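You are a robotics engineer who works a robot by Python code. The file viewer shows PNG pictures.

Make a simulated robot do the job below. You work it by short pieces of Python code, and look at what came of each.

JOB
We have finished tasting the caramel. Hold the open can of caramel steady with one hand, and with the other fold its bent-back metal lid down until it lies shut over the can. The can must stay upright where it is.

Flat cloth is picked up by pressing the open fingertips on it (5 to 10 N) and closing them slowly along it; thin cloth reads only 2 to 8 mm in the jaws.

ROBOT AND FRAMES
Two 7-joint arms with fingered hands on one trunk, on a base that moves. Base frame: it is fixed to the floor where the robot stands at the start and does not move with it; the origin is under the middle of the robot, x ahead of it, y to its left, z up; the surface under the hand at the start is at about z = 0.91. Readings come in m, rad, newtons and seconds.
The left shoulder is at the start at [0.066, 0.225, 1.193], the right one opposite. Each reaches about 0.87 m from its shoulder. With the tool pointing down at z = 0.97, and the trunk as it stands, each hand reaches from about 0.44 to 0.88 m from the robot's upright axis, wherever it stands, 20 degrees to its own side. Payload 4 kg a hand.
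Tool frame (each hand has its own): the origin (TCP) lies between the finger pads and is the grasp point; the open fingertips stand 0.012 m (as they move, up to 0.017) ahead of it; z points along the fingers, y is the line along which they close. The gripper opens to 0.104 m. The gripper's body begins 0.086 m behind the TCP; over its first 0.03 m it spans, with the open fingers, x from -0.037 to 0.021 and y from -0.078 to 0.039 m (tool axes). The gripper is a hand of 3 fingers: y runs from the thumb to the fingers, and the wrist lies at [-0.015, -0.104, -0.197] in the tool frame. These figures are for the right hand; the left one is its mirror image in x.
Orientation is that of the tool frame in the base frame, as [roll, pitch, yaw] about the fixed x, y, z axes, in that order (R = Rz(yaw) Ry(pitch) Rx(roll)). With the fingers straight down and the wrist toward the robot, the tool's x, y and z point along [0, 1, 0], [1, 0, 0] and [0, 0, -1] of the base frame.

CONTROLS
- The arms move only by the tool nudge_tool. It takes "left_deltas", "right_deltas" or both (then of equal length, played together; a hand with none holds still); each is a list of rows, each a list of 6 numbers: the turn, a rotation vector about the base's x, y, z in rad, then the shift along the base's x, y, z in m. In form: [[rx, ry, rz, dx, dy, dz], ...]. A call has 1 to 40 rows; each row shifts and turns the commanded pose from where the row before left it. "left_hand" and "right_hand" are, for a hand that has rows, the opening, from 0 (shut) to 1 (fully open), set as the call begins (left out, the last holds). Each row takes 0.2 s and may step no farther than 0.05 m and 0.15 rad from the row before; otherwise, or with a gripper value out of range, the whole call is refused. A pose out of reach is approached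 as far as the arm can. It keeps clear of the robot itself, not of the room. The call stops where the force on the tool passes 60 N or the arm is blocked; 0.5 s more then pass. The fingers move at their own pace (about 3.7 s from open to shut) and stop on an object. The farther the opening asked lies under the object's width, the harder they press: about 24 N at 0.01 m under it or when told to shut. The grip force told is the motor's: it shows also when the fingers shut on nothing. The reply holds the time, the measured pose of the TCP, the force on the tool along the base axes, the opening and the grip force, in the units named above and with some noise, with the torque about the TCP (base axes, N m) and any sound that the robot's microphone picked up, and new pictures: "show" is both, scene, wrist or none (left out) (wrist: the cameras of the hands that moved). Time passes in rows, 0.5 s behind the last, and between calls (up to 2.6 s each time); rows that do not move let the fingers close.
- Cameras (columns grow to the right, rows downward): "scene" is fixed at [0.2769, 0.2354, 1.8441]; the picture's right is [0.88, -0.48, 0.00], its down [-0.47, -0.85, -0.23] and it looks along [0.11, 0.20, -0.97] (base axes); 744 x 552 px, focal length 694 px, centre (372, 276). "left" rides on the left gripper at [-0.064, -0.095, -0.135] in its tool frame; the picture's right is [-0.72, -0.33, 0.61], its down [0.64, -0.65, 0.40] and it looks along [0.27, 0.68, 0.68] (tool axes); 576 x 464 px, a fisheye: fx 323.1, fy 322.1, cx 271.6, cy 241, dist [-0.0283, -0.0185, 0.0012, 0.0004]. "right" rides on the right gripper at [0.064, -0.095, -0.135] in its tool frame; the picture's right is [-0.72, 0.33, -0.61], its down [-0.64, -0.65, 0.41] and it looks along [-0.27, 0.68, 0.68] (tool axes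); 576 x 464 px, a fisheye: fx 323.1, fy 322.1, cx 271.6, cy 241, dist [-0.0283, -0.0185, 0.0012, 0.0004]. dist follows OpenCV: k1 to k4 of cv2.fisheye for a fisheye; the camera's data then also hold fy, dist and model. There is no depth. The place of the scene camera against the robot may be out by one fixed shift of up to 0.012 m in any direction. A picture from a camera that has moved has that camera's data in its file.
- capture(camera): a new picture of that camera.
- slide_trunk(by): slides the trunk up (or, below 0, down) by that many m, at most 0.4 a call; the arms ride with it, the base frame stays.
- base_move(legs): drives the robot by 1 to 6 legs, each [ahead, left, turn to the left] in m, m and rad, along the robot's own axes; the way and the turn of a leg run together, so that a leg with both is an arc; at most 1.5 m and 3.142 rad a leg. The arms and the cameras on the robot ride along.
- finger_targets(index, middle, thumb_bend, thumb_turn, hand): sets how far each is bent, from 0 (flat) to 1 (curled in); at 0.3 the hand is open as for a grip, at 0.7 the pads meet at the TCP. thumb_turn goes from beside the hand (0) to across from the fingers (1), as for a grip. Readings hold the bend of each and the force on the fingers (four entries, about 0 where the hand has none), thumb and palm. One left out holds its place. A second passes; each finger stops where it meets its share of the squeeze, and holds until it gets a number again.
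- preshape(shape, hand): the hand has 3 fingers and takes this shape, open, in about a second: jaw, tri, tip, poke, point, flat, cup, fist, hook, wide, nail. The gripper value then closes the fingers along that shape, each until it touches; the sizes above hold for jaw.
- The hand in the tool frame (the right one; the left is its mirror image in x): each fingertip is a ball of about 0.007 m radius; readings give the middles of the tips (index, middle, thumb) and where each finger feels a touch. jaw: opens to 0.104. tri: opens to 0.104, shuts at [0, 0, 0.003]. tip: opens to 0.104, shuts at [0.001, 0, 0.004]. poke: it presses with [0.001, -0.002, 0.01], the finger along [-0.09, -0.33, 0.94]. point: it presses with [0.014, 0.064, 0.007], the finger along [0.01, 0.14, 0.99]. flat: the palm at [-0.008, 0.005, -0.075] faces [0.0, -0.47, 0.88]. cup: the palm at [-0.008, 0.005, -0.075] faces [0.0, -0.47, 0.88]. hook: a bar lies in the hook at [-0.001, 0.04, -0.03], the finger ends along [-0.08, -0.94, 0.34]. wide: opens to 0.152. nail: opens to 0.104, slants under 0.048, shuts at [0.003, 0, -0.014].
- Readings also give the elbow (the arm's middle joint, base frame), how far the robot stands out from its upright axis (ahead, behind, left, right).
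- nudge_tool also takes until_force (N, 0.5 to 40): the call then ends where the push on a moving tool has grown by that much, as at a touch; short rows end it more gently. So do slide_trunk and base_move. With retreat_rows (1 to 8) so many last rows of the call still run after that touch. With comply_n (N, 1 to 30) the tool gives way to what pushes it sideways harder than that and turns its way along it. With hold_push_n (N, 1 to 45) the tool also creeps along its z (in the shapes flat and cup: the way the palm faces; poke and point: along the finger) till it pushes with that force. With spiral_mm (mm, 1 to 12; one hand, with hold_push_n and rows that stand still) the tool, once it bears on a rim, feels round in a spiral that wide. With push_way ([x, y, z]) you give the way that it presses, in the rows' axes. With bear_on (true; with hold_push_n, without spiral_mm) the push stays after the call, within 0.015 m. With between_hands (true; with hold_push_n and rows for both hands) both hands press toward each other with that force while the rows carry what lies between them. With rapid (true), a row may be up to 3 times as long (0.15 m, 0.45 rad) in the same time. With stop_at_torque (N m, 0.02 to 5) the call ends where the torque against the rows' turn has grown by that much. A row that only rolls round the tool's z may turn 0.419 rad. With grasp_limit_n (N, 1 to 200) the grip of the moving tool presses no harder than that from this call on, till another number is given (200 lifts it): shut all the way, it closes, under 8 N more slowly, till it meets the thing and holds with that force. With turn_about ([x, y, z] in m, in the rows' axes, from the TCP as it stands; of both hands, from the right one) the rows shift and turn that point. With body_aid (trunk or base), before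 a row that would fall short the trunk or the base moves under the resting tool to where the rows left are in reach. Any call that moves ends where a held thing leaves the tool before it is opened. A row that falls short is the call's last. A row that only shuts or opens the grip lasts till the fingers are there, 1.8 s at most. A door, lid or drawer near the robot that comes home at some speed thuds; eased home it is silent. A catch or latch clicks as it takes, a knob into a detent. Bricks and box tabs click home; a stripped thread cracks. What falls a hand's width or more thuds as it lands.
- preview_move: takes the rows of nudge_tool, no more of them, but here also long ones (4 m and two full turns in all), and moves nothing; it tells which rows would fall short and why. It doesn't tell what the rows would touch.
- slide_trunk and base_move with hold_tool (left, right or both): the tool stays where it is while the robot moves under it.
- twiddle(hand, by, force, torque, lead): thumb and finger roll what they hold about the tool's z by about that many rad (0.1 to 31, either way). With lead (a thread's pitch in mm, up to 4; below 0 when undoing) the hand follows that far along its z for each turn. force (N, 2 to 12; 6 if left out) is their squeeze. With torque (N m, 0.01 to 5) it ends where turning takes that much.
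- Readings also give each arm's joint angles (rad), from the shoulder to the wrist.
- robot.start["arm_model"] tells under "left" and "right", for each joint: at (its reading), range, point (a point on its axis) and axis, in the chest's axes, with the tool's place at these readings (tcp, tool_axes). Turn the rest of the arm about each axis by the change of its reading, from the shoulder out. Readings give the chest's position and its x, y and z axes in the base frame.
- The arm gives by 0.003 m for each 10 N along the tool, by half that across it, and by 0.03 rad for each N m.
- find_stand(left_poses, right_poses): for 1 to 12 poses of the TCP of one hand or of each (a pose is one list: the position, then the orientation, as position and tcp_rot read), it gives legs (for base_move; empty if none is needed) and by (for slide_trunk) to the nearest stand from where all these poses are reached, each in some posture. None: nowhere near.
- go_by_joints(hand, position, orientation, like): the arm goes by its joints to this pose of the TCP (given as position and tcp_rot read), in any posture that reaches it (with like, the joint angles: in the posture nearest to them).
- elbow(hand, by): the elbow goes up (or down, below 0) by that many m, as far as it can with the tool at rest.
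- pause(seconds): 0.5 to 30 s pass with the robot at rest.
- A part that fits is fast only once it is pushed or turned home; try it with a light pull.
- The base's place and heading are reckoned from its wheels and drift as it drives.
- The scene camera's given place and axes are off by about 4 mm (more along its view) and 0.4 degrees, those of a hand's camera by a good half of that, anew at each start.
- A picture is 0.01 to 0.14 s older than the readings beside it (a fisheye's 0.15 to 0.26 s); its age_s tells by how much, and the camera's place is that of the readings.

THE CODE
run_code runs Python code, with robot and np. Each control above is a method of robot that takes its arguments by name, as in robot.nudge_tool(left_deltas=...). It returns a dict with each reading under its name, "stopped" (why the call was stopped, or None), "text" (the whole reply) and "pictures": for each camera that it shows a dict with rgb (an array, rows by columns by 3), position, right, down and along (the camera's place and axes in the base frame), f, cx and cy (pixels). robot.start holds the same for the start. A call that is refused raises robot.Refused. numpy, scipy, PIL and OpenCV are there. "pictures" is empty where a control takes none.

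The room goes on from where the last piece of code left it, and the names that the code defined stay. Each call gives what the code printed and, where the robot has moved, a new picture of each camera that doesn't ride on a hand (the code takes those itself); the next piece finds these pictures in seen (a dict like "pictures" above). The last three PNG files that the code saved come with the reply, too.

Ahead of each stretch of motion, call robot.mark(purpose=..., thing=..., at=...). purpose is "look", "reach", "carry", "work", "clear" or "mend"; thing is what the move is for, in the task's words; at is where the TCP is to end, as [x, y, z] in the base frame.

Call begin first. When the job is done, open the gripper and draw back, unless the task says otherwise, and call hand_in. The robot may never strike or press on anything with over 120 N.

Request:
begin()

```text
The code runs in /workdir/runs/start0.
time_s: 0.0
left_position: [0.3277, 0.4958, 1.2798]
left_tcp_rot: [-3.14, 0.003, 1.57]
left_wrist_force: [-0.2, -0.1, 0.6]
left_wrist_torque: [0.0, -0.01, 0.0]
left_opening: 0.1037
left_gripper_force: 0.1
left_shape: jaw
left_bend: [0.3, 0.3, 0.3, 0.97]
left_finger forces: [0.0, 0.0, 0.0, 0.0, 0.0, 0.1]
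left_fingertips: [[-0.0068, 0.058, 0.0026], [0.0114, 0.0584, 0.0035], [-0.0003, -0.0582, 0.0026]]
left_joint angles: [-0.192, 1.52, 1.227, 1.857, 1.691, -1.953, 0.229]
left_elbow: [0.0597, 0.5461, 1.2052]
right_position: [0.559, 0.0956, 1.2484]
right_tcp_rot: [-3.141, 0.002, 1.571]
right_wrist_force: [0.2, 0.3, -0.5]
right_wrist_torque: [0.02, -0.01, -0.01]
right_opening: 0.1035
right_gripper_force: 0.0
right_shape: jaw
right_bend: [0.3, 0.3, 0.3, 0.97]
right_finger forces: [0.0, 0.0, 0.0, 0.0, 0.1, 0.1]
right_fingertips: [[0.0063, 0.0583, 0.003], [-0.0108, 0.0589, 0.0038], [-0.0002, -0.0598, 0.0017]]
right_joint angles: [1.939, 0.525, -1.11, 1.447, -1.819, 1.691, -1.838]
right_elbow: [0.3824, -0.2227, 1.3542]
trunk travel left (down, up): [-0.607, 0.333]
robot x, y, heading: [-0.0045, -0.0021, -0.001]
stands out: [0.635, 0.307, 0.607, 0.314]
chest position: [0.0022, 0.0029, 1.1922]
chest axes: [[1.0, 0.0, -0.002], [0.0, 1.0, -0.0023], [0.002, 0.0023, 1.0]]
at 0 s; pictures: scene
```

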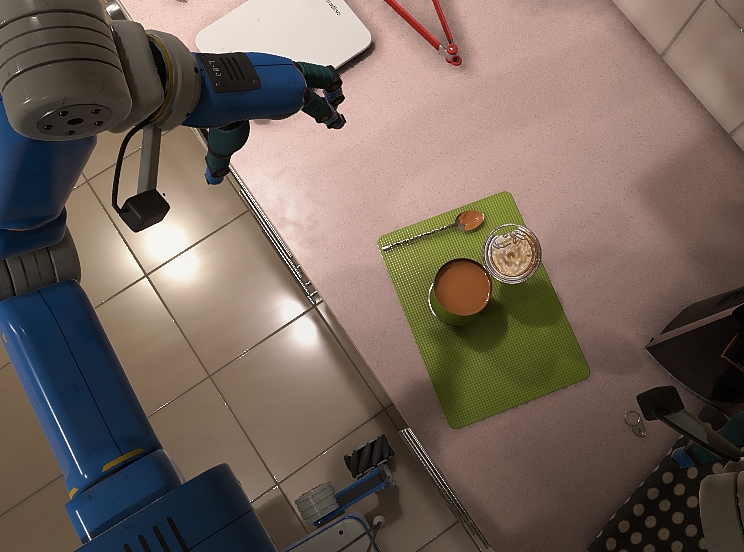

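```python
from PIL import Image
import cv2
print(robot.start.keys())
P={}
for c in ['scene','left','right']:
    r=robot.capture(camera=c)
    p=r['pictures'][c]; P[c]=p
    print(c,{k:v for k,v in p.items() if k!='rgb'})
im=Image.fromarray(P['scene']['rgb']).crop((360,170,600,380)).resize((1200,1050),Image.LANCZOS); im.save('s.png')
Image.fromarray(P['left']['rgb']).resize((1152,928),Image.LANCZOS).save('l.png')
Image.fromarray(P['right']['rgb']).resize((1152,928),Image.LANCZOS).save('r.png')
print(robot.start['arm_model'])
```

```text
dict_keys(['stopped', 'text', 'time_s', 'left_position', 'left_tcp_rot', 'left_wrist_force', 'left_wrist_torque', 'left_opening', 'left_gripper_force', 'left_shape', 'left_bend', 'left_finger forces', 'left_fingertips', 'left_joint angles', 'left_elbow', 'right_position', 'right_tcp_rot', 'right_wrist_force', 'right_wrist_torque', 'right_opening', 'right_gripper_force', 'right_shape', 'right_bend', 'right_finger forces', 'right_fingertips', 'right_joint angles', 'right_elbow', 'trunk travel left (down, up)', 'robot x, y, heading', 'stands out', 'chest position', 'chest axes', 'pictures', 'arm_model'])
scene {'position': array([0.2769, 0.2354, 1.8441]), 'right': array([ 0.8762, -0.482 ,  0.    ]), 'down': array([-0.4694, -0.8533, -0.227 ]), 'along': array([ 0.1094,  0.1989, -0.9739]), 'f': 694.2, 'cx': 372.0, 'cy': 276.0, 'age_s': 0.084}
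left {'position': array([0.2332, 0.4315, 1.4162]), 'right': array([-0.3273, -0.7193, -0.6128]), 'down': array([-0.6522,  0.6413, -0.4042]), 'along': array([ 0.6836,  0.2674, -0.679 ]), 'f': 323.1, 'cx': 271.6, 'cy': 241.0, 'fy': 322.1, 'dist': array([-0.0283, -0.0185,  0.0012,  0.0004]), 'model': 'fisheye', 'age_s': 0.246}
right {'position': array([0.4638, 0.1602, 1.3796]), 'right': array([ 0.3268, -0.7186,  0.6138]), 'down': array([-0.6524, -0.6414, -0.4036]), 'along': array([ 0.6838, -0.2686, -0.6785]), 'f': 323.1, 'cx': 271.6, 'cy': 241.0, 'fy': 322.1, 'dist': array([-0.0283, -0.0185,  0.0012,  0.0004]), 'model': 'fisheye', 'age_s': 0.256}
{'left': {'at': [-0.19111, 1.51966, 1.22732, 1.85668, 1.6921, -1.9525, 0.22951], 'range': [[-1.15192, 2.96706], [-0.40143, 2.56563], [-2.56563, 2.56563], [0.03491, 2.51327], [-2.86234, 2.86234], [-2.00713, 2.00713], [-3.00197, 3.00197]], 'point': [[0.0676, 0.1522, 0.0014], [0.0637, 0.2221, 0.0019], [0.0575, 0.3178, -0.0022], [0.0577, 0.5432, 0.0141], [0.1108, 0.5506, 0.1064], [0.2185, 0.5039, 0.2896], [0.2517, 0.5041, 0.2458]], 'axis': [[0.0006, -0.9547, -0.2977], [0.9821, 0.0566, -0.1794], [0.0652, -0.9969, 0.0429], [0.8654, 0.0351, -0.4999], [-0.4951, 0.2143, -0.842], [-0.1816, -0.9732, -0.1409], [-0.6041, -0.0027, 0.7969]], 'slides': [False, False, False, False, False, False, False], 'tcp': [0.3235, 0.4895, 0.0926], 'tool_axes': [[0.0003, 1.0, 0.0036], [1.0, -0.0004, 0.0029], [0.0029, 0.0036, -1.0]]}, 'right': {'at': [1.93941, 0.52465, -1.10951, 1.4474, -1.81898, 1.6907, -1.83853], 'range': [[-1.15192, 2.96706], [-0.40143, 2.56563], [-2.56563, 2.56563], [0.03491, 2.51327], [-2.86234, 2.86234], [-2.00713, 2.00713], [-3.00197, 3.00197]], 'point': [[0.0676, -0.1578, 0.0006], [0.0869, -0.2195, 0.0274], [0.1741, -0.2301, 0.0661], [0.3784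, -0.2254, 0.1627], [0.4194, -0.1343, 0.2003], [0.4491, 0.0739, 0.2563], [0.4824, 0.074, 0.2125]], 'axis': [[-0.0006, -0.956, 0.2933], [0.3621, -0.2736, -0.8911], [0.9086, -0.1099, 0.403], [-0.4169, -0.1803, 0.8909], [0.1368, 0.9565, 0.2576], [-0.7686, 0.2666, -0.5816], [0.6041, 0.0031, -0.7969]], 'slides': [False, False, False, False, False, False, False], 'tcp': [0.5541, 0.0897, 0.0594], 'tool_axes': [[-0.0002, 1.0, 0.0037], [1.0, 0.0002, 0.0029], [0.0029, 0.0037, -1.0]]}}
at 0 s; pictures: s.png, l.png, r.png
```

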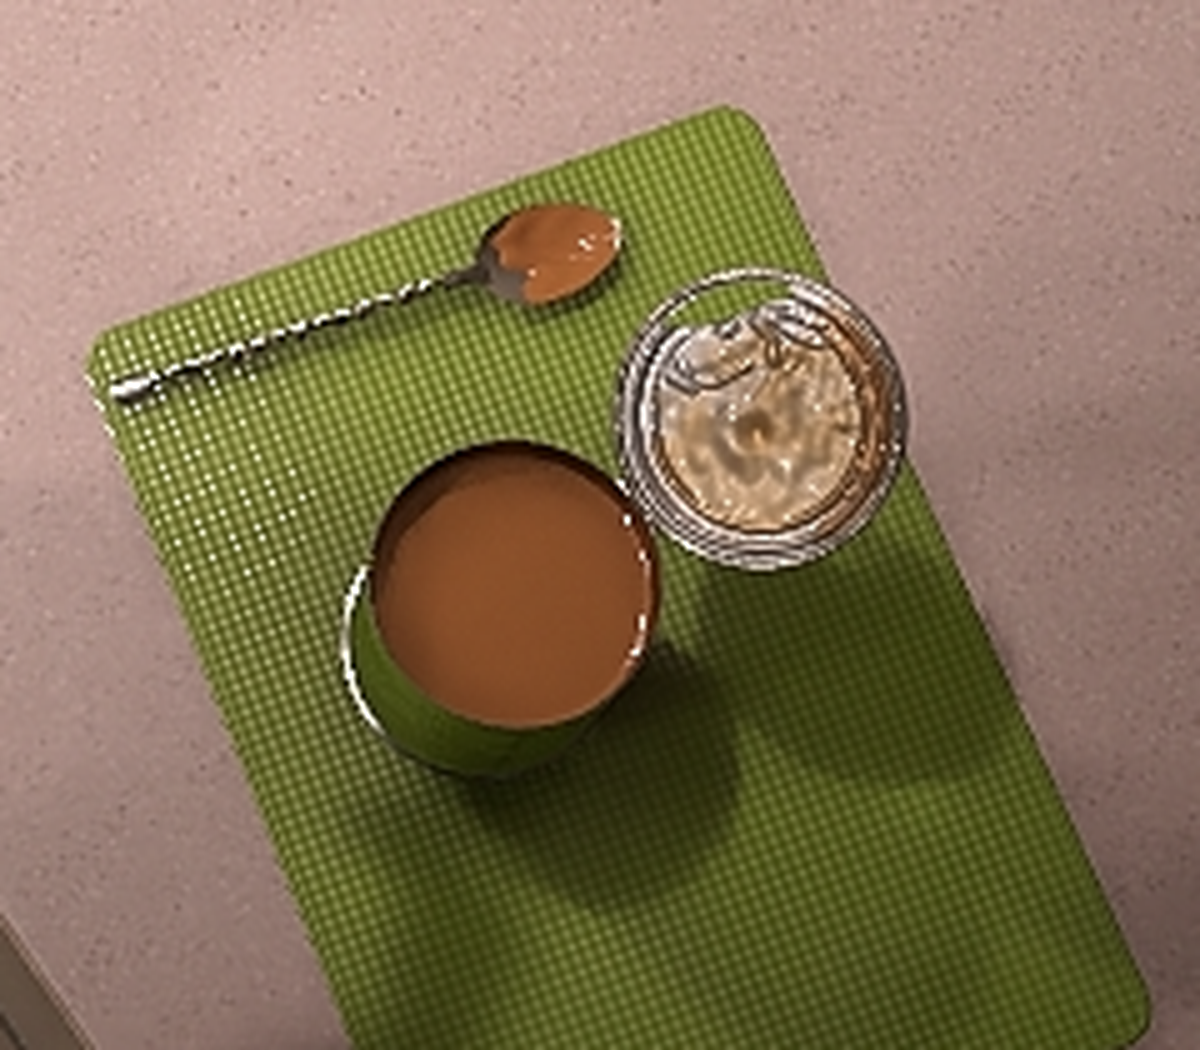

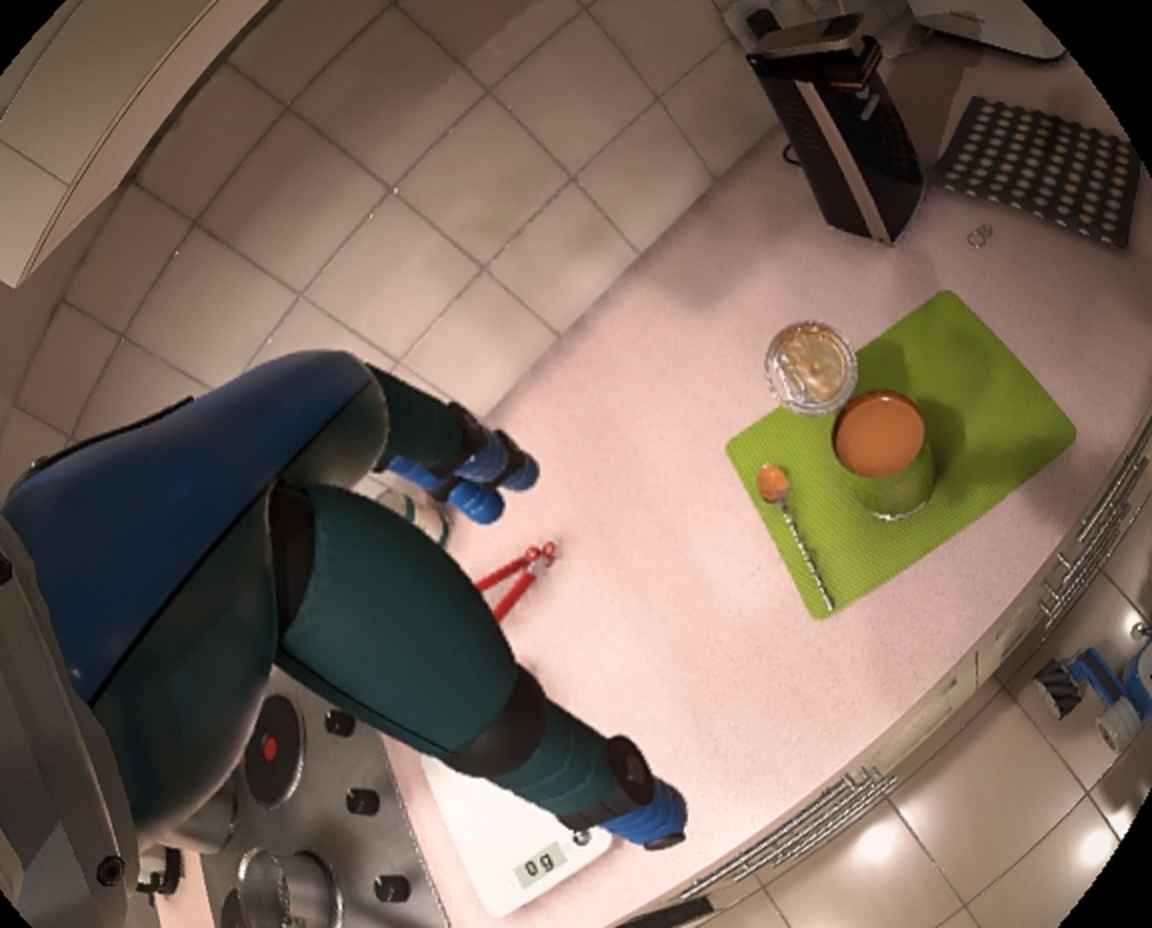

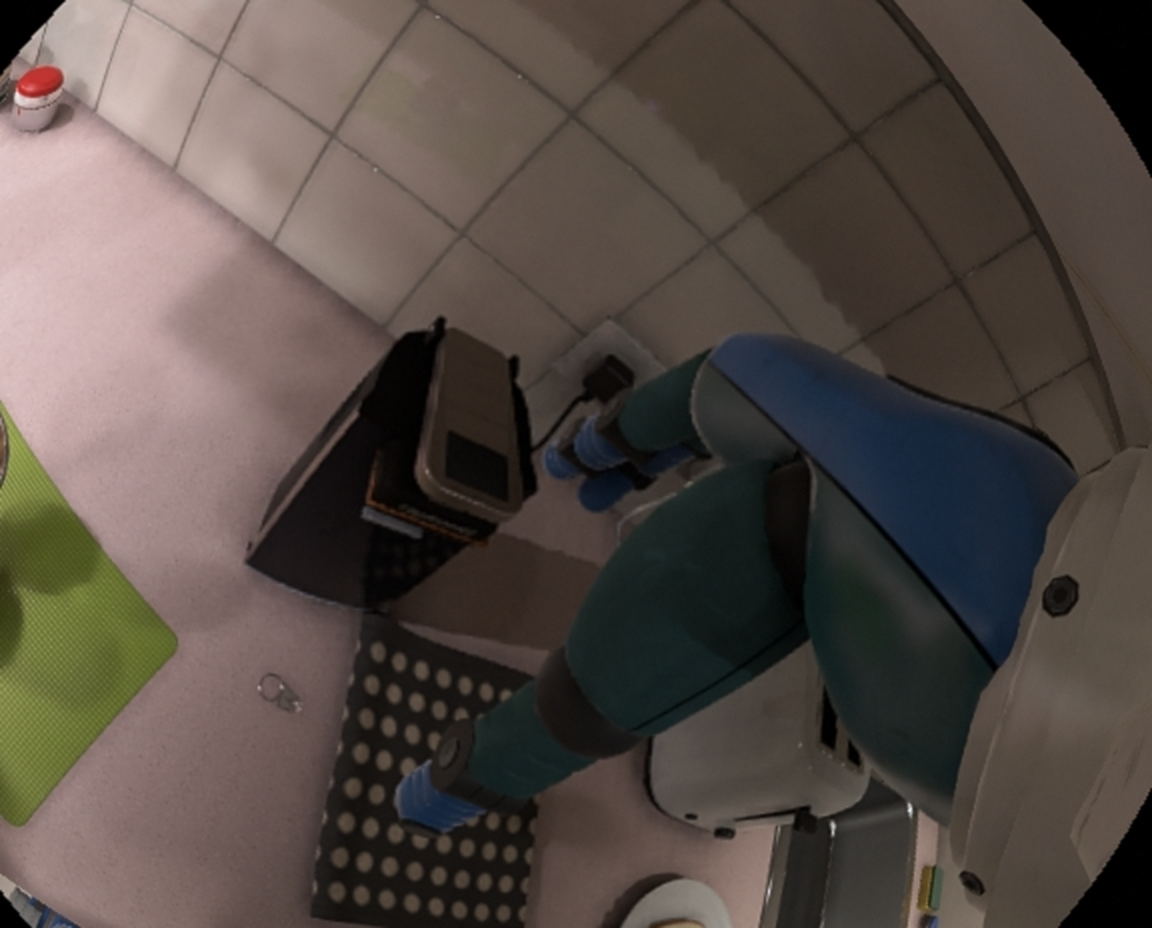

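```python
def avg(c,n=6):
    ims=[]
    for i in range(n):
        p=robot.capture(camera=c)['pictures'][c]; ims.append(p['rgb'].astype(float))
    p=dict(p); p['rgb']=np.mean(ims,0).round().astype(np.uint8); return p
def proj(p,X):
    X=np.atleast_2d(X)-p['position']
    x=X@p['right'];y=X@p['down'];z=X@p['along']
    if p.get('model')=='fisheye':
        r=np.hypot(x,y);th=np.arctan2(r,z);k=p['dist']
        td=th*(1+k[0]*th**2+k[1]*th**4+k[2]*th**6+k[3]*th**8)
        return np.c_[p['cx']+p['f']*td*x/r,p['cy']+p['fy']*td*y/r]
    return np.c_[p['cx']+p['f']*x/z,p['cy']+p['f']*y/z]
def ray(p,u,v):
    if p.get('model')=='fisheye':
        a=(u-p['cx'])/p['f'];b=(v-p['cy'])/p['fy'];td=np.hypot(a,b);k=p['dist'];th=td
        for i in range(30): th=td/(1+k[0]*th**2+k[1]*th**4+k[2]*th**6+k[3]*th**8)
        d=np.sin(th)*(a*p['right']+b*p['down'])/td+np.cos(th)*p['along']
    else:
        d=(u-p['cx'])/p['f']*p['right']+(v-p['cy'])/p['f']*p['down']+p['along']
    return d/np.linalg.norm(d)
def onz(p,u,v,z):
    d=ray(p,u,v);return p['position']+d*(z-p['position'][2])/d[2]
def tri(obs):
    A=np.zeros((3,3));b=np.zeros(3)
    for p,u,v in obs:
        d=ray(p,u,v);M=np.eye(3)-np.outer(d,d);A+=M;b+=M@p['position']
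    X=np.linalg.solve(A,b)
    return X,[np.linalg.norm(np.cross(X-p['position'],ray(p,u,v))) for p,u,v in obs]
def crop(p,box,s,name,curves=[],pts=[]):
    im=np.array(Image.fromarray(p['rgb']).crop(box).resize(((box[2]-box[0])*s,(box[3]-box[1])*s),Image.BICUBIC))
    im=np.ascontiguousarray(im)
    for C in curves:
        uv=(proj(p,C)-box[:2]+0.5)*s
        for a in uv: cv2.circle(im,(int(a[0]),int(a[1])),1,(0,255,255),-1)
    for a in pts:
        a=(np.array(a)-box[:2]+0.5)*s; cv2.circle(im,(int(a[0]),int(a[1])),3,(255,0,255),-1)
    Image.fromarray(im).save(name)
S0=avg('scene');L0=avg('left')
crop(S0,(415,210,555,335),8,'s.png')
crop(L0,(370,150,480,270),9,'l.png')
print(L0['position'],L0['along'])
```

```text
[0.2332 0.4315 1.4162] [ 0.6836  0.2674 -0.679 ]
at 0 s; pictures: s.png, l.png
```

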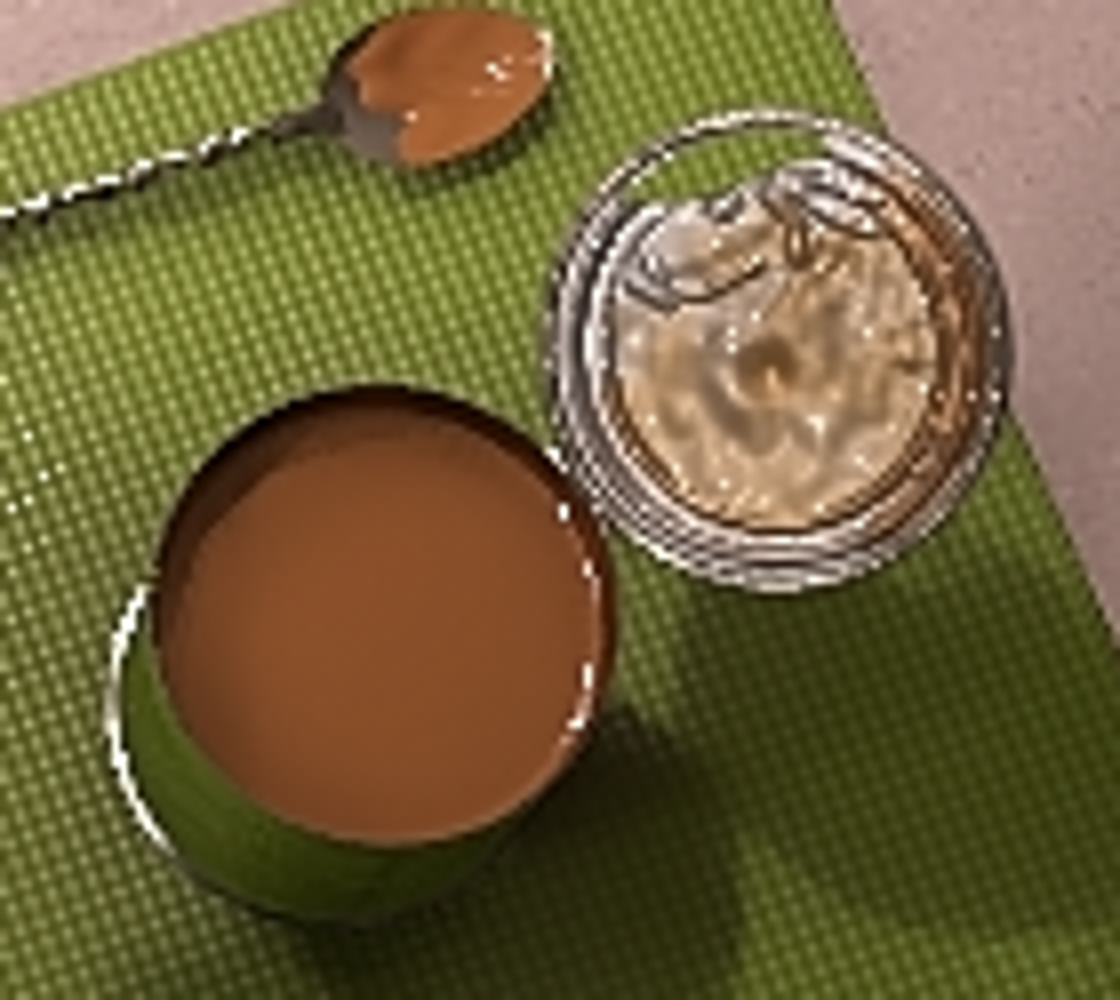

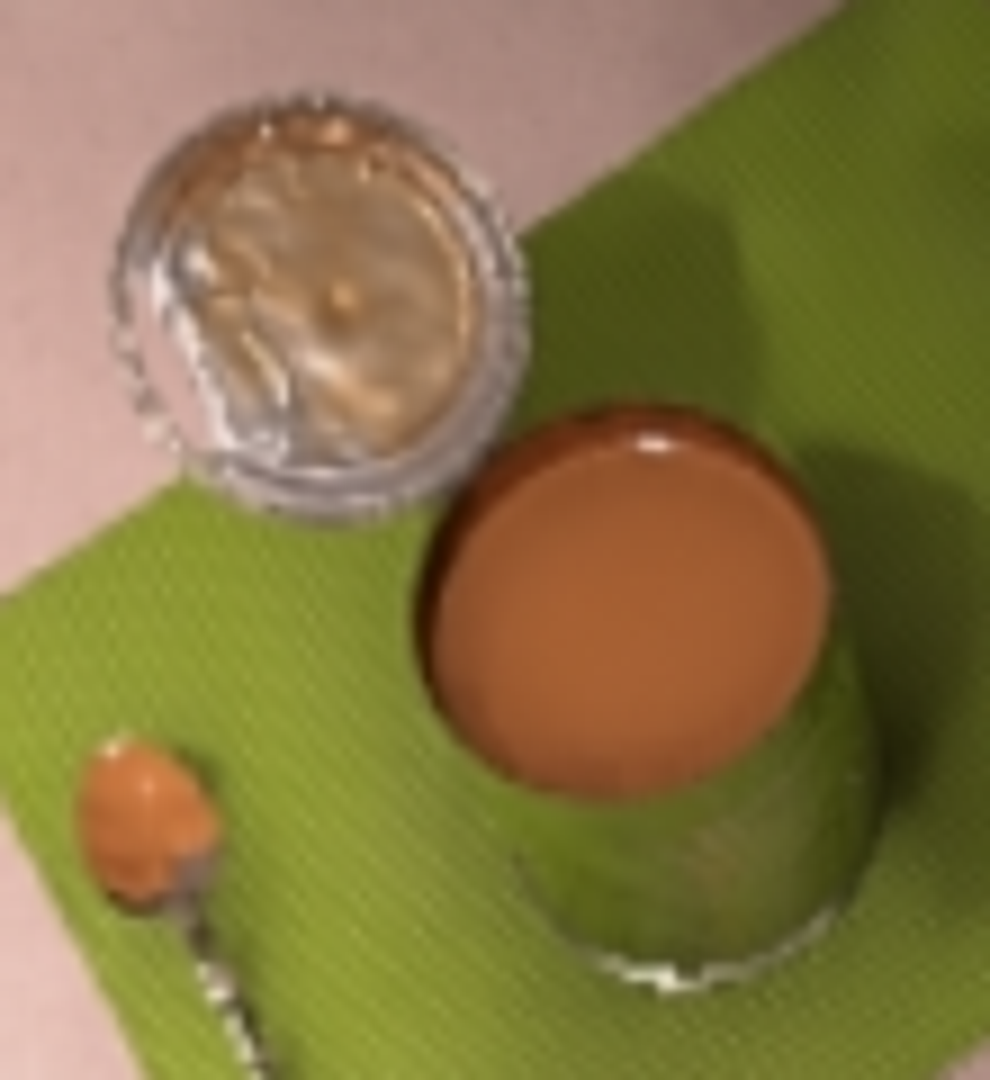

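```python
from scipy.optimize import least_squares
def px(pts,box,s): return np.array(pts,float)/s+np.array(box[:2])-0.5
sb=(415,210);lb=(370,150)
s_rim=px([(153,610),(175,515),(240,432),(310,394),(380,383),(470,400),(545,455),(612,570),(616,640),(585,735),(520,808),(400,847),(290,825),(200,750)],sb,8)
l_rim=px([(412,610),(440,510),(520,432),(630,400),(730,425),(805,500),(832,590),(805,690),(720,770),(610,802),(510,780),(440,705)],lb,9)
s_lid=px([(545,350),(565,250),(630,163),(700,120),(770,107),(860,125),(950,190),(1005,285),(1013,360),(985,470),(900,562),(790,595),(680,570),(590,490)],sb,8)
l_lid=px([(110,300),(135,200),(210,120),(315,88),(420,120),(500,205),(530,310),(505,420),(420,505),(330,527),(230,505),(150,430)],lb,9)
s_base=px([(140,595),(112,660),(108,720),(130,800),(170,855),(250,908),(340,925)],sb,8)
l_base=px([(520,870),(560,935),(620,975),(680,990),(760,970),(830,925),(872,850)],lb,9)
def circ(c,n,r,N=360):
    n=np.array(n,float);n/=np.linalg.norm(n);a=np.cross(n,[0.1,1,0.03]);a/=np.linalg.norm(a);b=np.cross(n,a)
    t=np.linspace(0,2*np.pi,N,endpoint=False)[:,None];return c+r*(np.cos(t)*a+np.sin(t)*b)
def cres(p,uv,c,n,r):
    out=[]
    for u,v in uv:
        d=ray(p,u,v);t=((c-p['position'])@n)/(d@n);X=p['position']+t*d
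        out.append(np.linalg.norm(X-c)-r)
    return np.array(out)*1000
Z=np.array([0,0,1.])
f=least_squares(lambda q:np.r_[cres(S0,s_rim,q[:3],Z,q[3]),cres(L0,l_rim,q[:3],Z,q[3])],[.47,.33,1.0,.037]);print('rim',f.x,np.std(f.fun));rim=f.x
f=least_squares(lambda q:np.r_[cres(S0,s_base,q[:3],Z,q[3]),cres(L0,l_base,q[:3],Z,q[3])],[.47,.33,.91,.037]);print('base',f.x,np.std(f.fun));bas=f.x
def nn(a,e): return np.array([np.cos(a)*np.sin(e),np.sin(a)*np.sin(e),np.cos(e)])
for a0 in (3.1,1,4.5):
    f=least_squares(lambda q:np.r_[cres(S0,s_lid,q[:3],nn(q[4],q[5]),q[3]),cres(L0,l_lid,q[:3],nn(q[4],q[5]),q[3])],[.53,.33,1.02,.037,a0,.5]);print('lid',f.x,np.degrees(f.x[4:]),np.std(f.fun))
print('lid centre',tri([(S0,*px([(772,372)],sb,8)[0]),(L0,*px([(342,302)],lb,9)[0])]))
for a,b in [((377,240),(409,310)),((509,190),(362,223)),((592,375),(474,144)),((453,430),(539,218))]:
    print(tri([(S0,*a),(L0,*b)]))
```

```text
rim [0.46690314 0.34407162 0.99310687 0.03692719] 1.3027724014539064
base [0.46906764 0.34430918 0.91276651 0.03913995] 0.7668725627338671
lid [0.53583326 0.34818693 1.01420853 0.03780654 3.14695745 0.6592337 ] [180.30738027  37.77130866] 1.3173096182045592
lid [0.53583326 0.34818694 1.01420854 0.03780654 3.14695618 0.65923251] [180.30730724  37.77124049] 1.3173096181980208
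lid [0.53583326 0.34818694 1.01420853 0.03780654 3.14695649 0.65923317] [180.30732537  37.77127853] 1.3173096181993
lid centre (array([0.53377468, 0.34553917, 1.0147857 ]), [np.float64(0.001614672810507298), np.float64(0.0016146728105074712)])
(array([0.41443695, 0.47030508, 0.90662692]), [np.float64(0.001671589426838078), np.float64(0.0016715894268382544)])
(array([0.61471415, 0.44419366, 0.90808173]), [np.float64(0.001597436035599209), np.float64(0.00159743603559914)])
(array([0.5744658 , 0.16504232, 0.90829769]), [np.float64(0.00018155652004067814), np.float64(0.0001815565200404803)])
(array([0.37598192, 0.19247272, 0.90070379]), [np.float64(6.866995700195243e-05), np.float64(6.866995700214798e-05)])
at 0 s; pictures: none, as the robot has not moved
```

```python
def model(q):
    c=np.array([q[0],q[1],q[2]]);r=q[3];az=q[4];th=q[5];rl=q[6]
    u=np.array([np.cos(az),np.sin(az),0]);h=c+u*(r+q[7])+Z*q[8]
    e=-u*np.cos(th)+Z*np.sin(th);n=u*np.sin(th)+Z*np.cos(th)
    return c,r,h,h+e*rl,n,rl
epi=np.cross(ray(S0,463,286),ray(L0,439,217));epi/=np.linalg.norm(epi)
def res(q):
    c,r,h,lc,n,rl=model(q);S=dict(S0);S['position']=S0['position']+epi*q[9]
    return np.r_[cres(S,s_rim,c,Z,r),cres(L0,l_rim,c,Z,r),cres(S,s_lid,lc,n,rl),cres(L0,l_lid,lc,n,rl),
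      cres(S,s_base,np.r_[c[:2],q[10]],Z,q[11]),cres(L0,l_base,np.r_[c[:2],q[10]],Z,q[11]),q[7]*300,q[8]*300]
f=least_squares(res,[.467,.344,.993,.037,0,2.5,.037,0,0,0,.912,.038]);print(f.x.round(4),np.degrees(f.x[4:6]),np.std(f.fun),epi)
print(model(f.x))
R0=P['right']
print('tab',tri([(S0,634,422),(L0,489.5,118),(R0,139,346)]))
print('matcorner',tri([(S0,590,376),(L0,473,145),(R0,88,322)]))
print('matcorner2',tri([(S0,454,428),(L0,538,218),(R0,9,412)]))
print('opener corner',tri([(S0,645,346),(L0,445,123),(R0,123,280)]))
print('opener top',tri([(L0,375,29),(R0,220,163)]),tri([(L0,428,17),(R0,212,242)]))
print('spoon',onz(S0,383,248,.915),onz(S0,470,220,.915))
print('edge',onz(S0,230,168,.908),onz(S0,400,415,.908))
print('wall',onz(S0,615,0,.908),onz(S0,743,150,.908))
print('scale',onz(S0,372,42,.92),onz(S0,197,40,.92),'red',onz(S0,455,62,.92))
Image.fromarray(S0['rgb']).resize((1488,1104),Image.LANCZOS).save('s.png')
```

```text
[ 4.6860e-01  3.4560e-01  9.9230e-01  3.7100e-02  5.3800e-02  2.4854e+00
  3.7900e-02  1.7000e-03 -1.2000e-03 -3.4000e-03  9.1170e-01  3.7400e-02] [  3.08057611 142.40123125] 0.4772582969282458 [-0.6880591  -0.68493648 -0.23965953]
(array([0.4686224 , 0.34562681, 0.99230457]), np.float64(0.037053244555812555), array([0.50736024, 0.34771161, 0.99113199]), array([0.53734456, 0.3493253 , 1.01425541]), array([ 0.60924647,  0.03278847, -0.79230275]), np.float64(0.03789928522046514))
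tab (array([0.5899296 , 0.08719298, 0.91010732]), [np.float64(0.0009723766661685564), np.float64(0.001232129822527946), np.float64(0.00036851968266255516)])
matcorner (array([0.57124883, 0.16782434, 0.91031271]), [np.float64(0.0023760984158912022), np.float64(0.0022617830196156987), np.float64(0.001413146120572443)])
matcorner2 (array([0.3773464 , 0.19493397, 0.90331133]), [np.float64(0.0010817299941254434), np.float64(0.0005816883919850977), np.float64(0.0006937933908089316)])
opener corner (array([0.65788309, 0.1642229 , 0.91364846]), [np.float64(0.0013761265916433449), np.float64(0.0016788157119450517), np.float64(0.0006158849493731554)])
opener top (array([0.75315173, 0.16460867, 1.1340382 ]), [np.float64(0.0017847974597355036), np.float64(0.0017847974597355052)]) (array([0.63199988, 0.1226136 , 1.16309044]), [np.float64(0.0009065414726172502), np.float64(0.0009065414726173546)])
spoon [0.41386232 0.45274148 0.915     ] [0.54034783 0.42955526 0.915     ]
edge [0.28008986 0.6645071  0.908     ] [0.32350758 0.24329969 0.908     ]
wall [0.91540816 0.62676259 0.908     ] [0.94218119 0.33193368 0.908     ]
scale [0.55249243 0.73641414 0.92      ] [0.32646498 0.86452846 0.92      ] red [0.64377188 0.64874156 0.92      ]
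at 0 s; pictures: s.png
```

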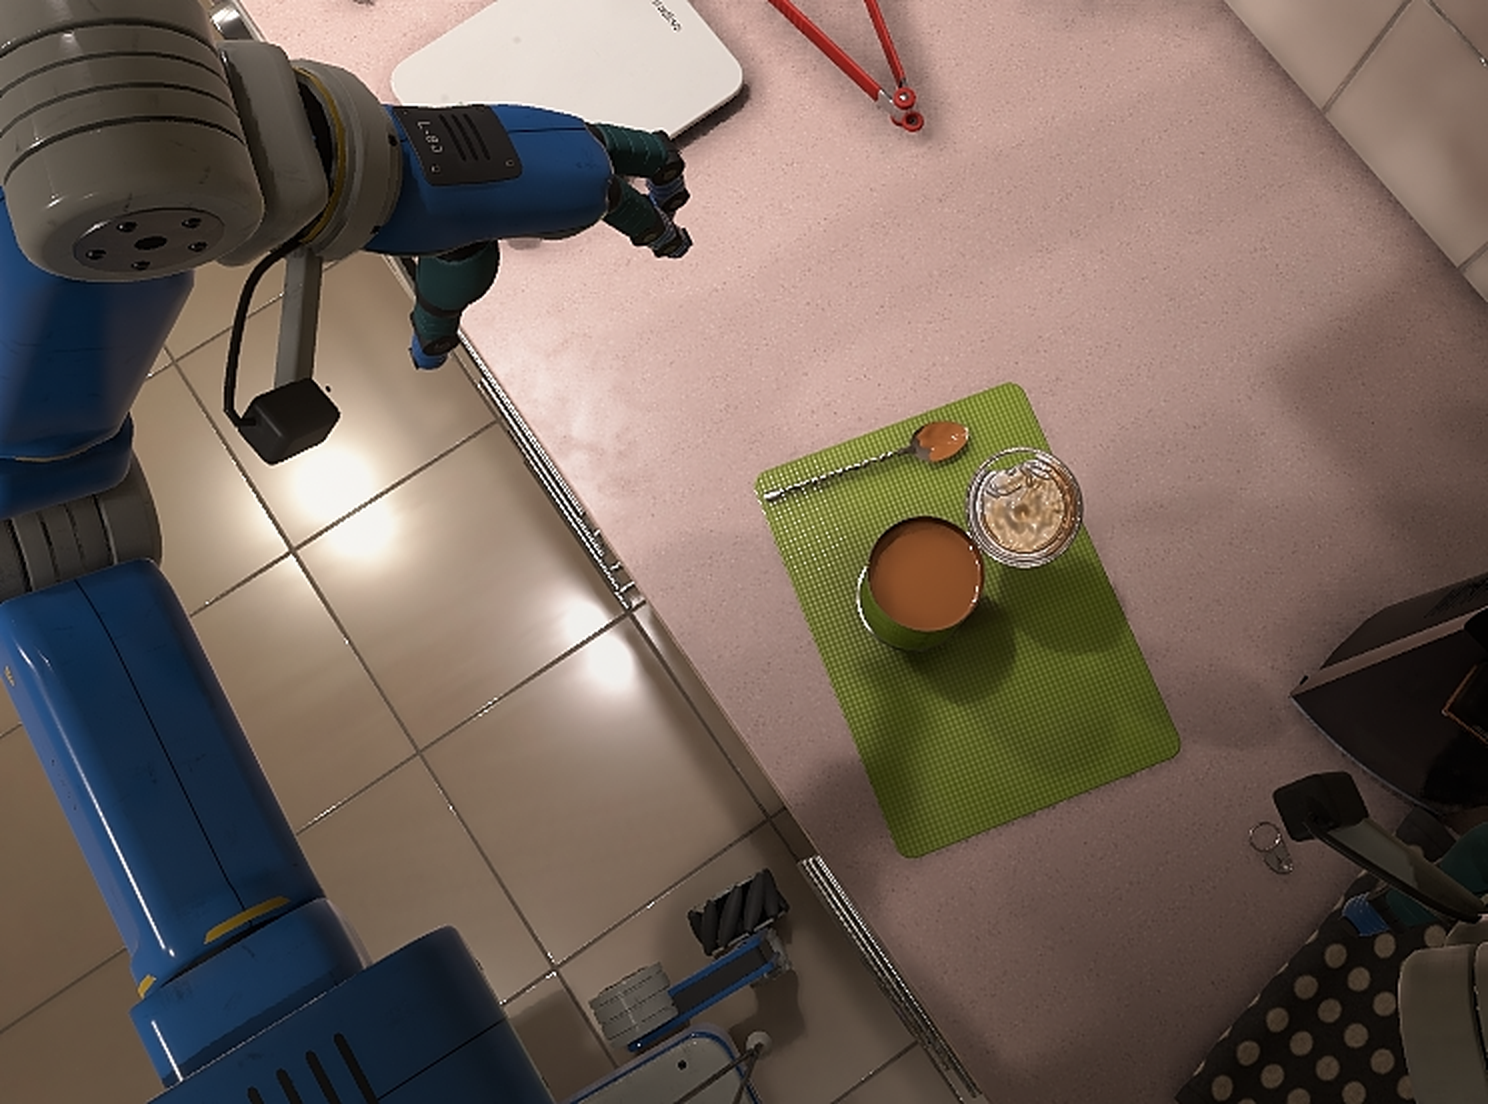

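```python
from scipy.spatial.transform import Rotation as Ro, Slerp
from scipy.interpolate import CubicSpline
Rd=Ro.from_matrix(np.array([[0,1,0],[1,0,0],[0,0,-1.]]).T)
def rv(ax,deg): return Ro.from_rotvec(np.array(ax,float)*np.radians(deg))
def pose(r,h): return np.array(r[h+'_position']),Ro.from_euler('xyz',r[h+'_tcp_rot'])
def rows_from(ps,Rs):
    return [list(map(float,np.r_[(Rs[i+1]*Rs[i].inv()).as_rotvec(),ps[i+1]-ps[i]])) for i in range(len(ps)-1)]
def ease(n):
    t=np.linspace(0,1,n+1);return 0.5*t+0.5*(3*t**2-2*t**3)
def bez(pts,s):
    from math import comb
    k=len(pts)-1;return sum(comb(k,i)*((1-s)**(k-i)*s**i)[:,None]*np.array(pts[i]) for i in range(k+1))
def path(pts,R0,R1,n):
    s=ease(n);ps=bez(pts,s);Rs=Slerp([0,1],Ro.concatenate([R0,R1]))(np.clip(s,0,1));return ps,Rs,rows_from(ps,Rs)
st=robot.start
can=np.array([.468,.345,.951])
RR=rv([1,0,0],70)*Rd
pr,Rr=pose(st,'right');pl,Rl=pose(st,'left')
preR=can-RR.apply([0,0,1])*0.085
psR,RsR,rowsR=path([pr,[.47,.13,1.25],[.468,.17,1.03],preR],Rr,RR,16)
print(psR.round(3))
RL=rv([0,0,1],3)*rv([1,0,0],-25)*Rd
psL,RsL,rowsL=path([pl,[.45,.45,1.24],[.58,.40,1.16],[.585,.372,1.075]],Rl,RL,16)
print(robot.preview_move(left_deltas=rowsL,right_deltas=rowsR)['text'])
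RL2=rv([0,1,0],-25)*RL
ex_l=rows_from(np.array([psL[-1],[.575,.35,1.012],[.545,.35,1.012],[.50,.347,1.04],[.445,.345,.99]]),[RL,RL,RL,rv([0,1,0],-10)*RL,RL2])
ex_r=rows_from(np.array([preR]+[can+[0,.008,-.003]]*4),[RR]*5)
print(robot.preview_move(left_deltas=rowsL+ex_l,right_deltas=rowsR+ex_r)['text'])
print('cutter',tri([(L0,431,59),(R0,182,256)]))
```

```text
[[0.559 0.096 1.248]
 [0.55  0.099 1.248]
 [0.538 0.104 1.244]
 [0.527 0.111 1.237]
 [0.515 0.118 1.225]
 [0.504 0.126 1.208]
 [0.494 0.135 1.187]
 [0.486 0.146 1.161]
 [0.48  0.158 1.134]
 [0.475 0.17  1.105]
 [0.472 0.184 1.077]
 [0.47  0.199 1.051]
 [0.469 0.214 1.028]
 [0.468 0.228 1.01 ]
 [0.468 0.242 0.996]
 [0.468 0.255 0.986]
 [0.468 0.265 0.98 ]]
right hand would fall short: row 13, 14, 15, 16 (row 13: joint 5 at its end (1 is at the shoulder); short by 0.013 m and 0.052 rad; another posture of the arm reaches the last pose; with body_aid the robot looks for a place from which the rows are in reach)
left fingertips at the last pose, as now bent (base frame): [[0.643, 0.367, 1.076], [0.643, 0.382, 1.068], [0.526, 0.366, 1.075]]
right fingertips at the last pose, as now bent (base frame): [[0.525, 0.269, 0.985], [0.526, 0.264, 0.969], [0.408, 0.266, 0.98]]
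right hand would fall short: row 13, 14, 15, 16, 17, 18, 19, 20 (row 13: joint 5 at its end (1 is at the shoulder); short by 0.013 m and 0.052 rad; another posture of the arm reaches the last pose; with body_aid the robot looks for a place from which the rows are in reach)
left fingertips at the last pose, as now bent (base frame): [[0.497, 0.34, 1.016], [0.501, 0.355, 1.009], [0.392, 0.339, 0.965]]
right fingertips at the last pose, as now bent (base frame): [[0.525, 0.357, 0.953], [0.526, 0.352, 0.937], [0.408, 0.354, 0.948]]
cutter (array([0.67271959, 0.12631285, 1.05621304]), [np.float64(0.0018615388511125444), np.float64(0.0018615388511124904)])
at 0 s; pictures: scene
```

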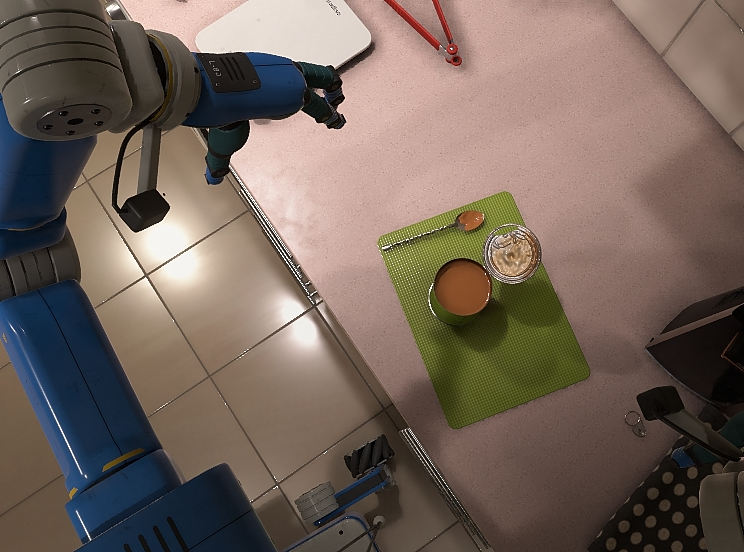

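```python
AM=robot.start['arm_model']
def fk(h,q,r=st):
    m=AM[h];R=np.eye(3);t=np.zeros(3);pts=[]
    for i in range(7):
        p=np.array(m['point'][i]);a=np.array(m['axis'][i]);pts.append(R@p+t)
        Ri=Ro.from_rotvec(a/np.linalg.norm(a)*(q[i]-m['at'][i])).as_matrix()
        t=t+R@(p-Ri@p);R=R@Ri
    C=np.array(r['chest axes']).T;c=np.array(r['chest position'])
    return C@(R@np.array(m['tcp'])+t)+c,Ro.from_matrix(C@R@np.array(m['tool_axes']).T),np.array(pts)@C.T+c
def ik(h,p,R,q0,w=0.01):
    rg=np.array(AM[h]['range'])
    def f(q):
        a,b,_=fk(h,q);return np.r_[a-p,0.3*(b*R.inv()).as_rotvec(),w*0.1*(q-q0)]
    s=least_squares(f,np.clip(q0,rg[:,0]+.02,rg[:,1]-.02),bounds=(rg[:,0]+.01,rg[:,1]-.01));return s.x,np.linalg.norm(s.fun[:6])
for az in (60,75,90,105,120):
  for tilt in (20,30,40):
    R=rv([0,0,1],az-90)*rv([1,0,0],90-tilt)*Rd
    zz=R.apply([0,0,1]);pre=can-zz*.085
    ps,Rs,rows=path([pr,[.47,.13,1.25],can-zz*.19+[0,0,.02],pre],Rr,R,16)
    rows+= [list(np.r_[0,0,0,zz*.03])]*3
    t=robot.preview_move(right_deltas=rows)['text'].split('\n')[0]
    q=np.array(st['right_joint angles'])
    for a,b in zip(list(ps)+[can],list(Rs)+[R]): q,e=ik('right',a,b,q)
    print(az,tilt,t[:130],q.round(2),round(e,3),fk('right',q)[2][[3,5]].round(2).tolist())
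```

```text
60 20 right hand would fall short: row 18, 19 (row 18: the arm would meet the robot's body; short by 0.015 m and 0.0 rad; the last pose  [ 1.69 -0.25 -1.84  1.37 -2.85  1.41  0.35] 0.0 [[0.35, -0.03, 1.18], [0.28, 0.23, 1.0]]
60 30 every row is in reach [ 1.55 -0.2  -1.65  1.38 -2.85  1.43 -0.  ] 0.0 [[0.36, -0.05, 1.15], [0.29, 0.24, 1.04]]
60 40 every row is in reach [ 1.56 -0.21 -1.56  1.34 -2.71  1.44 -0.22] 0.0 [[0.36, -0.05, 1.16], [0.3, 0.26, 1.07]]
75 20 right hand would fall short: row 14, 15, 16 (row 14: the arm would meet the robot's body; short by 0.005 m and 0.017 rad; another  [ 2.14 -0.32 -2.19  1.48 -2.77  1.05  0.88] 0.0 [[0.3, 0.02, 1.28], [0.32, 0.19, 1.0]]
75 30 every row is in reach [ 1.72 -0.08 -1.81  1.5  -2.85  1.12  0.12] 0.0 [[0.37, -0.07, 1.21], [0.32, 0.2, 1.04]]
75 40 every row is in reach [ 1.43 -0.07 -1.5   1.46 -2.85  1.24 -0.45] 0.0 [[0.38, -0.09, 1.13], [0.33, 0.22, 1.07]]
90 20 right hand would fall short: row 13, 14, 15, 16, 17, 18, 19 (row 13: joint 5 at its end (1 is at the shoulder); short by 0.017 m a [ 0.27 -0.39 -0.63  1.45 -2.85  0.59 -2.19] 0.034 [[0.16, -0.08, 0.92], [0.39, 0.13, 0.99]]
90 30 right hand would fall short: row 15, 16, 17, 18, 19 (row 15: joint 5 at its end (1 is at the shoulder); short by 0.013 m and 0.035 [ 2.16 -0.19 -2.15  1.5  -2.85  0.75  0.64] 0.021 [[0.32, -0.01, 1.3], [0.35, 0.18, 1.05]]
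90 40 every row is in reach [ 1.34  0.04 -1.43  1.5  -2.85  0.97 -0.72] 0.0 [[0.38, -0.13, 1.11], [0.36, 0.18, 1.07]]
105 20 every row is in reach [ 0.87  0.04 -1.11  1.42 -2.8   0.43 -1.31] 0.0 [[0.33, -0.17, 0.99], [0.42, 0.13, 1.0]]
105 30 every row is in reach [ 1.01  0.07 -1.18  1.45 -2.76  0.59 -1.27] 0.0 [[0.35, -0.17, 1.03], [0.41, 0.15, 1.04]]
105 40 every row is in reach [ 1.17  0.07 -1.25  1.45 -2.67  0.73 -1.26] 0.0 [[0.37, -0.16, 1.07], [0.41, 0.16, 1.07]]
120 20 every row is in reach [ 0.95  0.03 -1.07  1.23 -1.73  0.37 -2.37] 0.0 [[0.34, -0.17, 1.01], [0.47, 0.13, 1.0]]
120 30 every row is in reach [ 1.06  0.06 -1.14  1.28 -2.01  0.45 -2.06] 0.0 [[0.36, -0.16, 1.04], [0.47, 0.14, 1.04]]
120 40 every row is in reach [ 1.17  0.07 -1.18  1.31 -2.16  0.57 -1.91] 0.0 [[0.37, -0.16, 1.07], [0.46, 0.15, 1.07]]
at 0 s; pictures: scene
```

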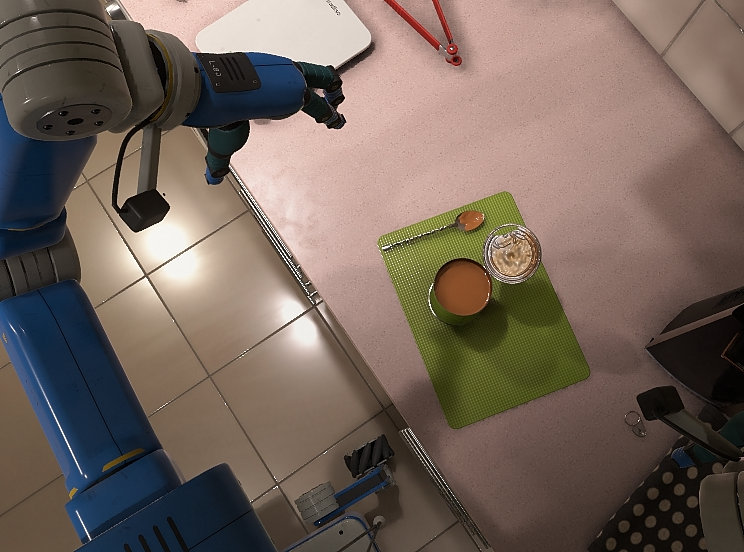

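```python
q_fit=f.x.copy()
c0,r0,h0,lc0,n0,rl0=model(q_fit)
lidpts=circ(lc0,n0,rl0,90);rimpts=circ(c0,Z,r0,90)
az=110;tilt=22
RR=rv([0,0,1],az-90)*rv([1,0,0],90-tilt)*Rd
zh=np.array([np.cos(np.radians(az)),np.sin(np.radians(az)),0])
g=np.array([.4683,.3452,.945])+zh*.002
preR=g-zh*.075+[0,0,.016]
psR,RsR,rowsR=path([pr,[.47,.13,1.24],g-zh*.15+[-.01,0,.06],preR],Rr,RR,16)
lo=np.array([-.028,-.068,-.129]);hi=np.array([.024,.074,.011])
def boxd(P,p,R):
    T=R.inv().apply(P-p);return np.linalg.norm(np.maximum(0,np.maximum(lo-T,T-hi)),axis=1).min()
q=np.array(st['right_joint angles'])
for p,R in list(zip(psR,RsR))+[(preR+(g-preR)*s,RR) for s in (.25,.5,.75,1)]:
    q,e=ik('right',p,R,q)
    print(p.round(3),round(boxd(lidpts,p,R),3),round(boxd(rimpts,p,R),3),q.round(2),fk('right',q)[2][[3,5]].round(2).tolist())
print(robot.preview_move(right_deltas=rowsR+[list(np.r_[0,0,0,(g-preR)/3])]*3)['text'])
robot.mark(purpose='reach',thing='metal lid of the can',at=[.585,.372,1.075])
r=robot.preshape(shape='hook',hand='left');print(r['text'])
p=robot.capture(camera='left')['pictures']['left'];Image.fromarray(p['rgb']).resize((1152,928),Image.LANCZOS).save('l.png')
p=robot.capture(camera='scene')['pictures']['scene'];crop(p,(100,0,400,250),4,'s.png')
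```

```text
[0.559 0.096 1.248] 0.29 0.31 [ 1.94  0.51 -1.11  1.43 -1.82  1.69 -1.85] [[0.38, -0.22, 1.35], [0.45, 0.08, 1.45]]
[0.55  0.1   1.247] 0.286 0.307 [ 1.92  0.53 -1.09  1.48 -1.81  1.67 -1.81] [[0.38, -0.23, 1.35], [0.45, 0.08, 1.44]]
[0.539 0.105 1.242] 0.279 0.302 [ 1.89  0.55 -1.07  1.54 -1.81  1.64 -1.76] [[0.39, -0.23, 1.34], [0.44, 0.07, 1.44]]
[0.529 0.112 1.233] 0.267 0.292 [ 1.85  0.57 -1.05  1.61 -1.81  1.6  -1.7 ] [[0.39, -0.24, 1.33], [0.43, 0.06, 1.43]]
[0.519 0.121 1.219] 0.25 0.277 [ 1.8   0.58 -1.03  1.68 -1.83  1.55 -1.64] [[0.39, -0.25, 1.32], [0.43, 0.05, 1.41]]
[0.511 0.132 1.2  ] 0.228 0.256 [ 1.73  0.59 -1.02  1.75 -1.86  1.48 -1.58] [[0.4, -0.26, 1.3], [0.42, 0.05, 1.39]]
[0.505 0.144 1.176] 0.202 0.231 [ 1.66  0.59 -1.02  1.81 -1.92  1.39 -1.52] [[0.4, -0.27, 1.28], [0.42, 0.04, 1.36]]
[0.501 0.158 1.148] 0.172 0.202 [ 1.57  0.58 -1.03  1.85 -1.99  1.3  -1.48] [[0.41, -0.28, 1.25], [0.42, 0.04, 1.32]]
[0.499 0.173 1.118] 0.141 0.172 [ 1.48  0.56 -1.05  1.88 -2.08  1.19 -1.44] [[0.41, -0.28, 1.21], [0.43, 0.04, 1.28]]
[0.498 0.188 1.087] 0.111 0.141 [ 1.38  0.54 -1.07  1.88 -2.18  1.07 -1.41] [[0.4, -0.28, 1.18], [0.43, 0.03, 1.24]]
[0.497 0.203 1.058] 0.082 0.111 [ 1.28  0.5  -1.1   1.86 -2.27  0.95 -1.4 ] [[0.4, -0.28, 1.14], [0.44, 0.04, 1.19]]
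[0.498 0.219 1.031] 0.058 0.085 [ 1.2   0.46 -1.12  1.81 -2.35  0.83 -1.41] [[0.39, -0.28, 1.11], [0.44, 0.04, 1.15]]
[0.498 0.233 1.008] 0.04 0.063 [ 1.12  0.42 -1.13  1.76 -2.4   0.71 -1.42] [[0.38, -0.27, 1.09], [0.45, 0.04, 1.11]]
[0.497 0.247 0.99 ] 0.029 0.045 [ 1.07  0.38 -1.14  1.69 -2.43  0.59 -1.45] [[0.37, -0.26, 1.06], [0.45, 0.05, 1.08]]
[0.496 0.259 0.976] 0.025 0.033 [ 1.03  0.34 -1.16  1.63 -2.44  0.49 -1.47] [[0.37, -0.26, 1.05], [0.46, 0.05, 1.06]]
[0.495 0.269 0.967] 0.024 0.026 [ 1.    0.31 -1.17  1.57 -2.43  0.4  -1.49] [[0.36, -0.25, 1.04], [0.46, 0.06, 1.04]]
[0.493 0.277 0.961] 0.024 0.022 [ 0.99  0.29 -1.19  1.53 -2.42  0.33 -1.5 ] [[0.36, -0.24, 1.03], [0.46, 0.06, 1.02]]
[0.487 0.294 0.957] 0.019 0.015 [ 0.98  0.23 -1.18  1.49 -2.46  0.34 -1.49] [[0.36, -0.23, 1.03], [0.45, 0.08, 1.02]]
[0.48  0.312 0.953] 0.016 0.012 [ 0.96  0.18 -1.17  1.45 -2.5   0.35 -1.49] [[0.35, -0.21, 1.02], [0.45, 0.1, 1.01]]
[0.474 0.329 0.949] 0.013 0.009 [ 0.96  0.12 -1.16  1.41 -2.53  0.36 -1.49] [[0.35, -0.19, 1.01], [0.44, 0.12, 1.01]]
[0.468 0.347 0.945] 0.009 0.005 [ 0.95  0.06 -1.16  1.36 -2.56  0.36 -1.49] [[0.34, -0.17, 1.01], [0.43, 0.13, 1.0]]
every row is in reach
right fingertips at the last pose, as now bent (base frame): [[0.519, 0.37, 0.95], [0.522, 0.365, 0.934], [0.41, 0.327, 0.945]]
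time_s: 1.6
left_position: [0.3272, 0.4958, 1.2801]
left_tcp_rot: [-3.14, 0.003, 1.57]
left_wrist_force: [-0.8, -0.5, 0.0]
left_wrist_torque: [0.0, 0.01, 0.02]
left_opening: 0.0401
left_gripper_force: 0.0
left_shape: hook
left_bend: [0.58, 0.5, 0.76, 0.14]
left_finger forces: [0.0, 0.0, 0.0, 0.0, 0.0, 0.0]
left_fingertips: [[-0.0081, 0.0346, -0.0164], [0.0103, 0.0394, -0.0091], [-0.0487, 0.0495, -0.0429]]
left_joint angles: [-0.19, 1.52, 1.229, 1.855, 1.693, -1.955, 0.23]
left_elbow: [0.0597, 0.5461, 1.2052]
right_position: [0.559, 0.0952, 1.2487]
right_tcp_rot: [-3.141, 0.002, 1.571]
right_wrist_force: [0.4, 0.2, 0.9]
right_wrist_torque: [-0.02, -0.01, 0.02]
right_opening: 0.1035
right_gripper_force: 0.0
right_shape: jaw
right_bend: [0.3, 0.3, 0.3, 0.97]
right_finger forces: [0.0, 0.0, 0.0, 0.0, 0.0, 0.0]
right_fingertips: [[0.0063, 0.0583, 0.003], [-0.0108, 0.0589, 0.0038], [-0.0002, -0.0598, 0.0017]]
right_joint angles: [1.941, 0.525, -1.11, 1.447, -1.819, 1.691, -1.84]
right_elbow: [0.3824, -0.2227, 1.3542]
trunk travel left (down, up): [-0.607, 0.333]
robot x, y, heading: [-0.0045, -0.0021, -0.001]
stands out: [0.635, 0.307, 0.607, 0.314]
chest position: [0.0022, 0.0029, 1.1922]
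chest axes: [[1.0, 0.0, -0.002], [0.0, 1.0, -0.0023], [0.002, 0.0023, 1.0]]
at 2 s; pictures: scene, l.png, s.png
```

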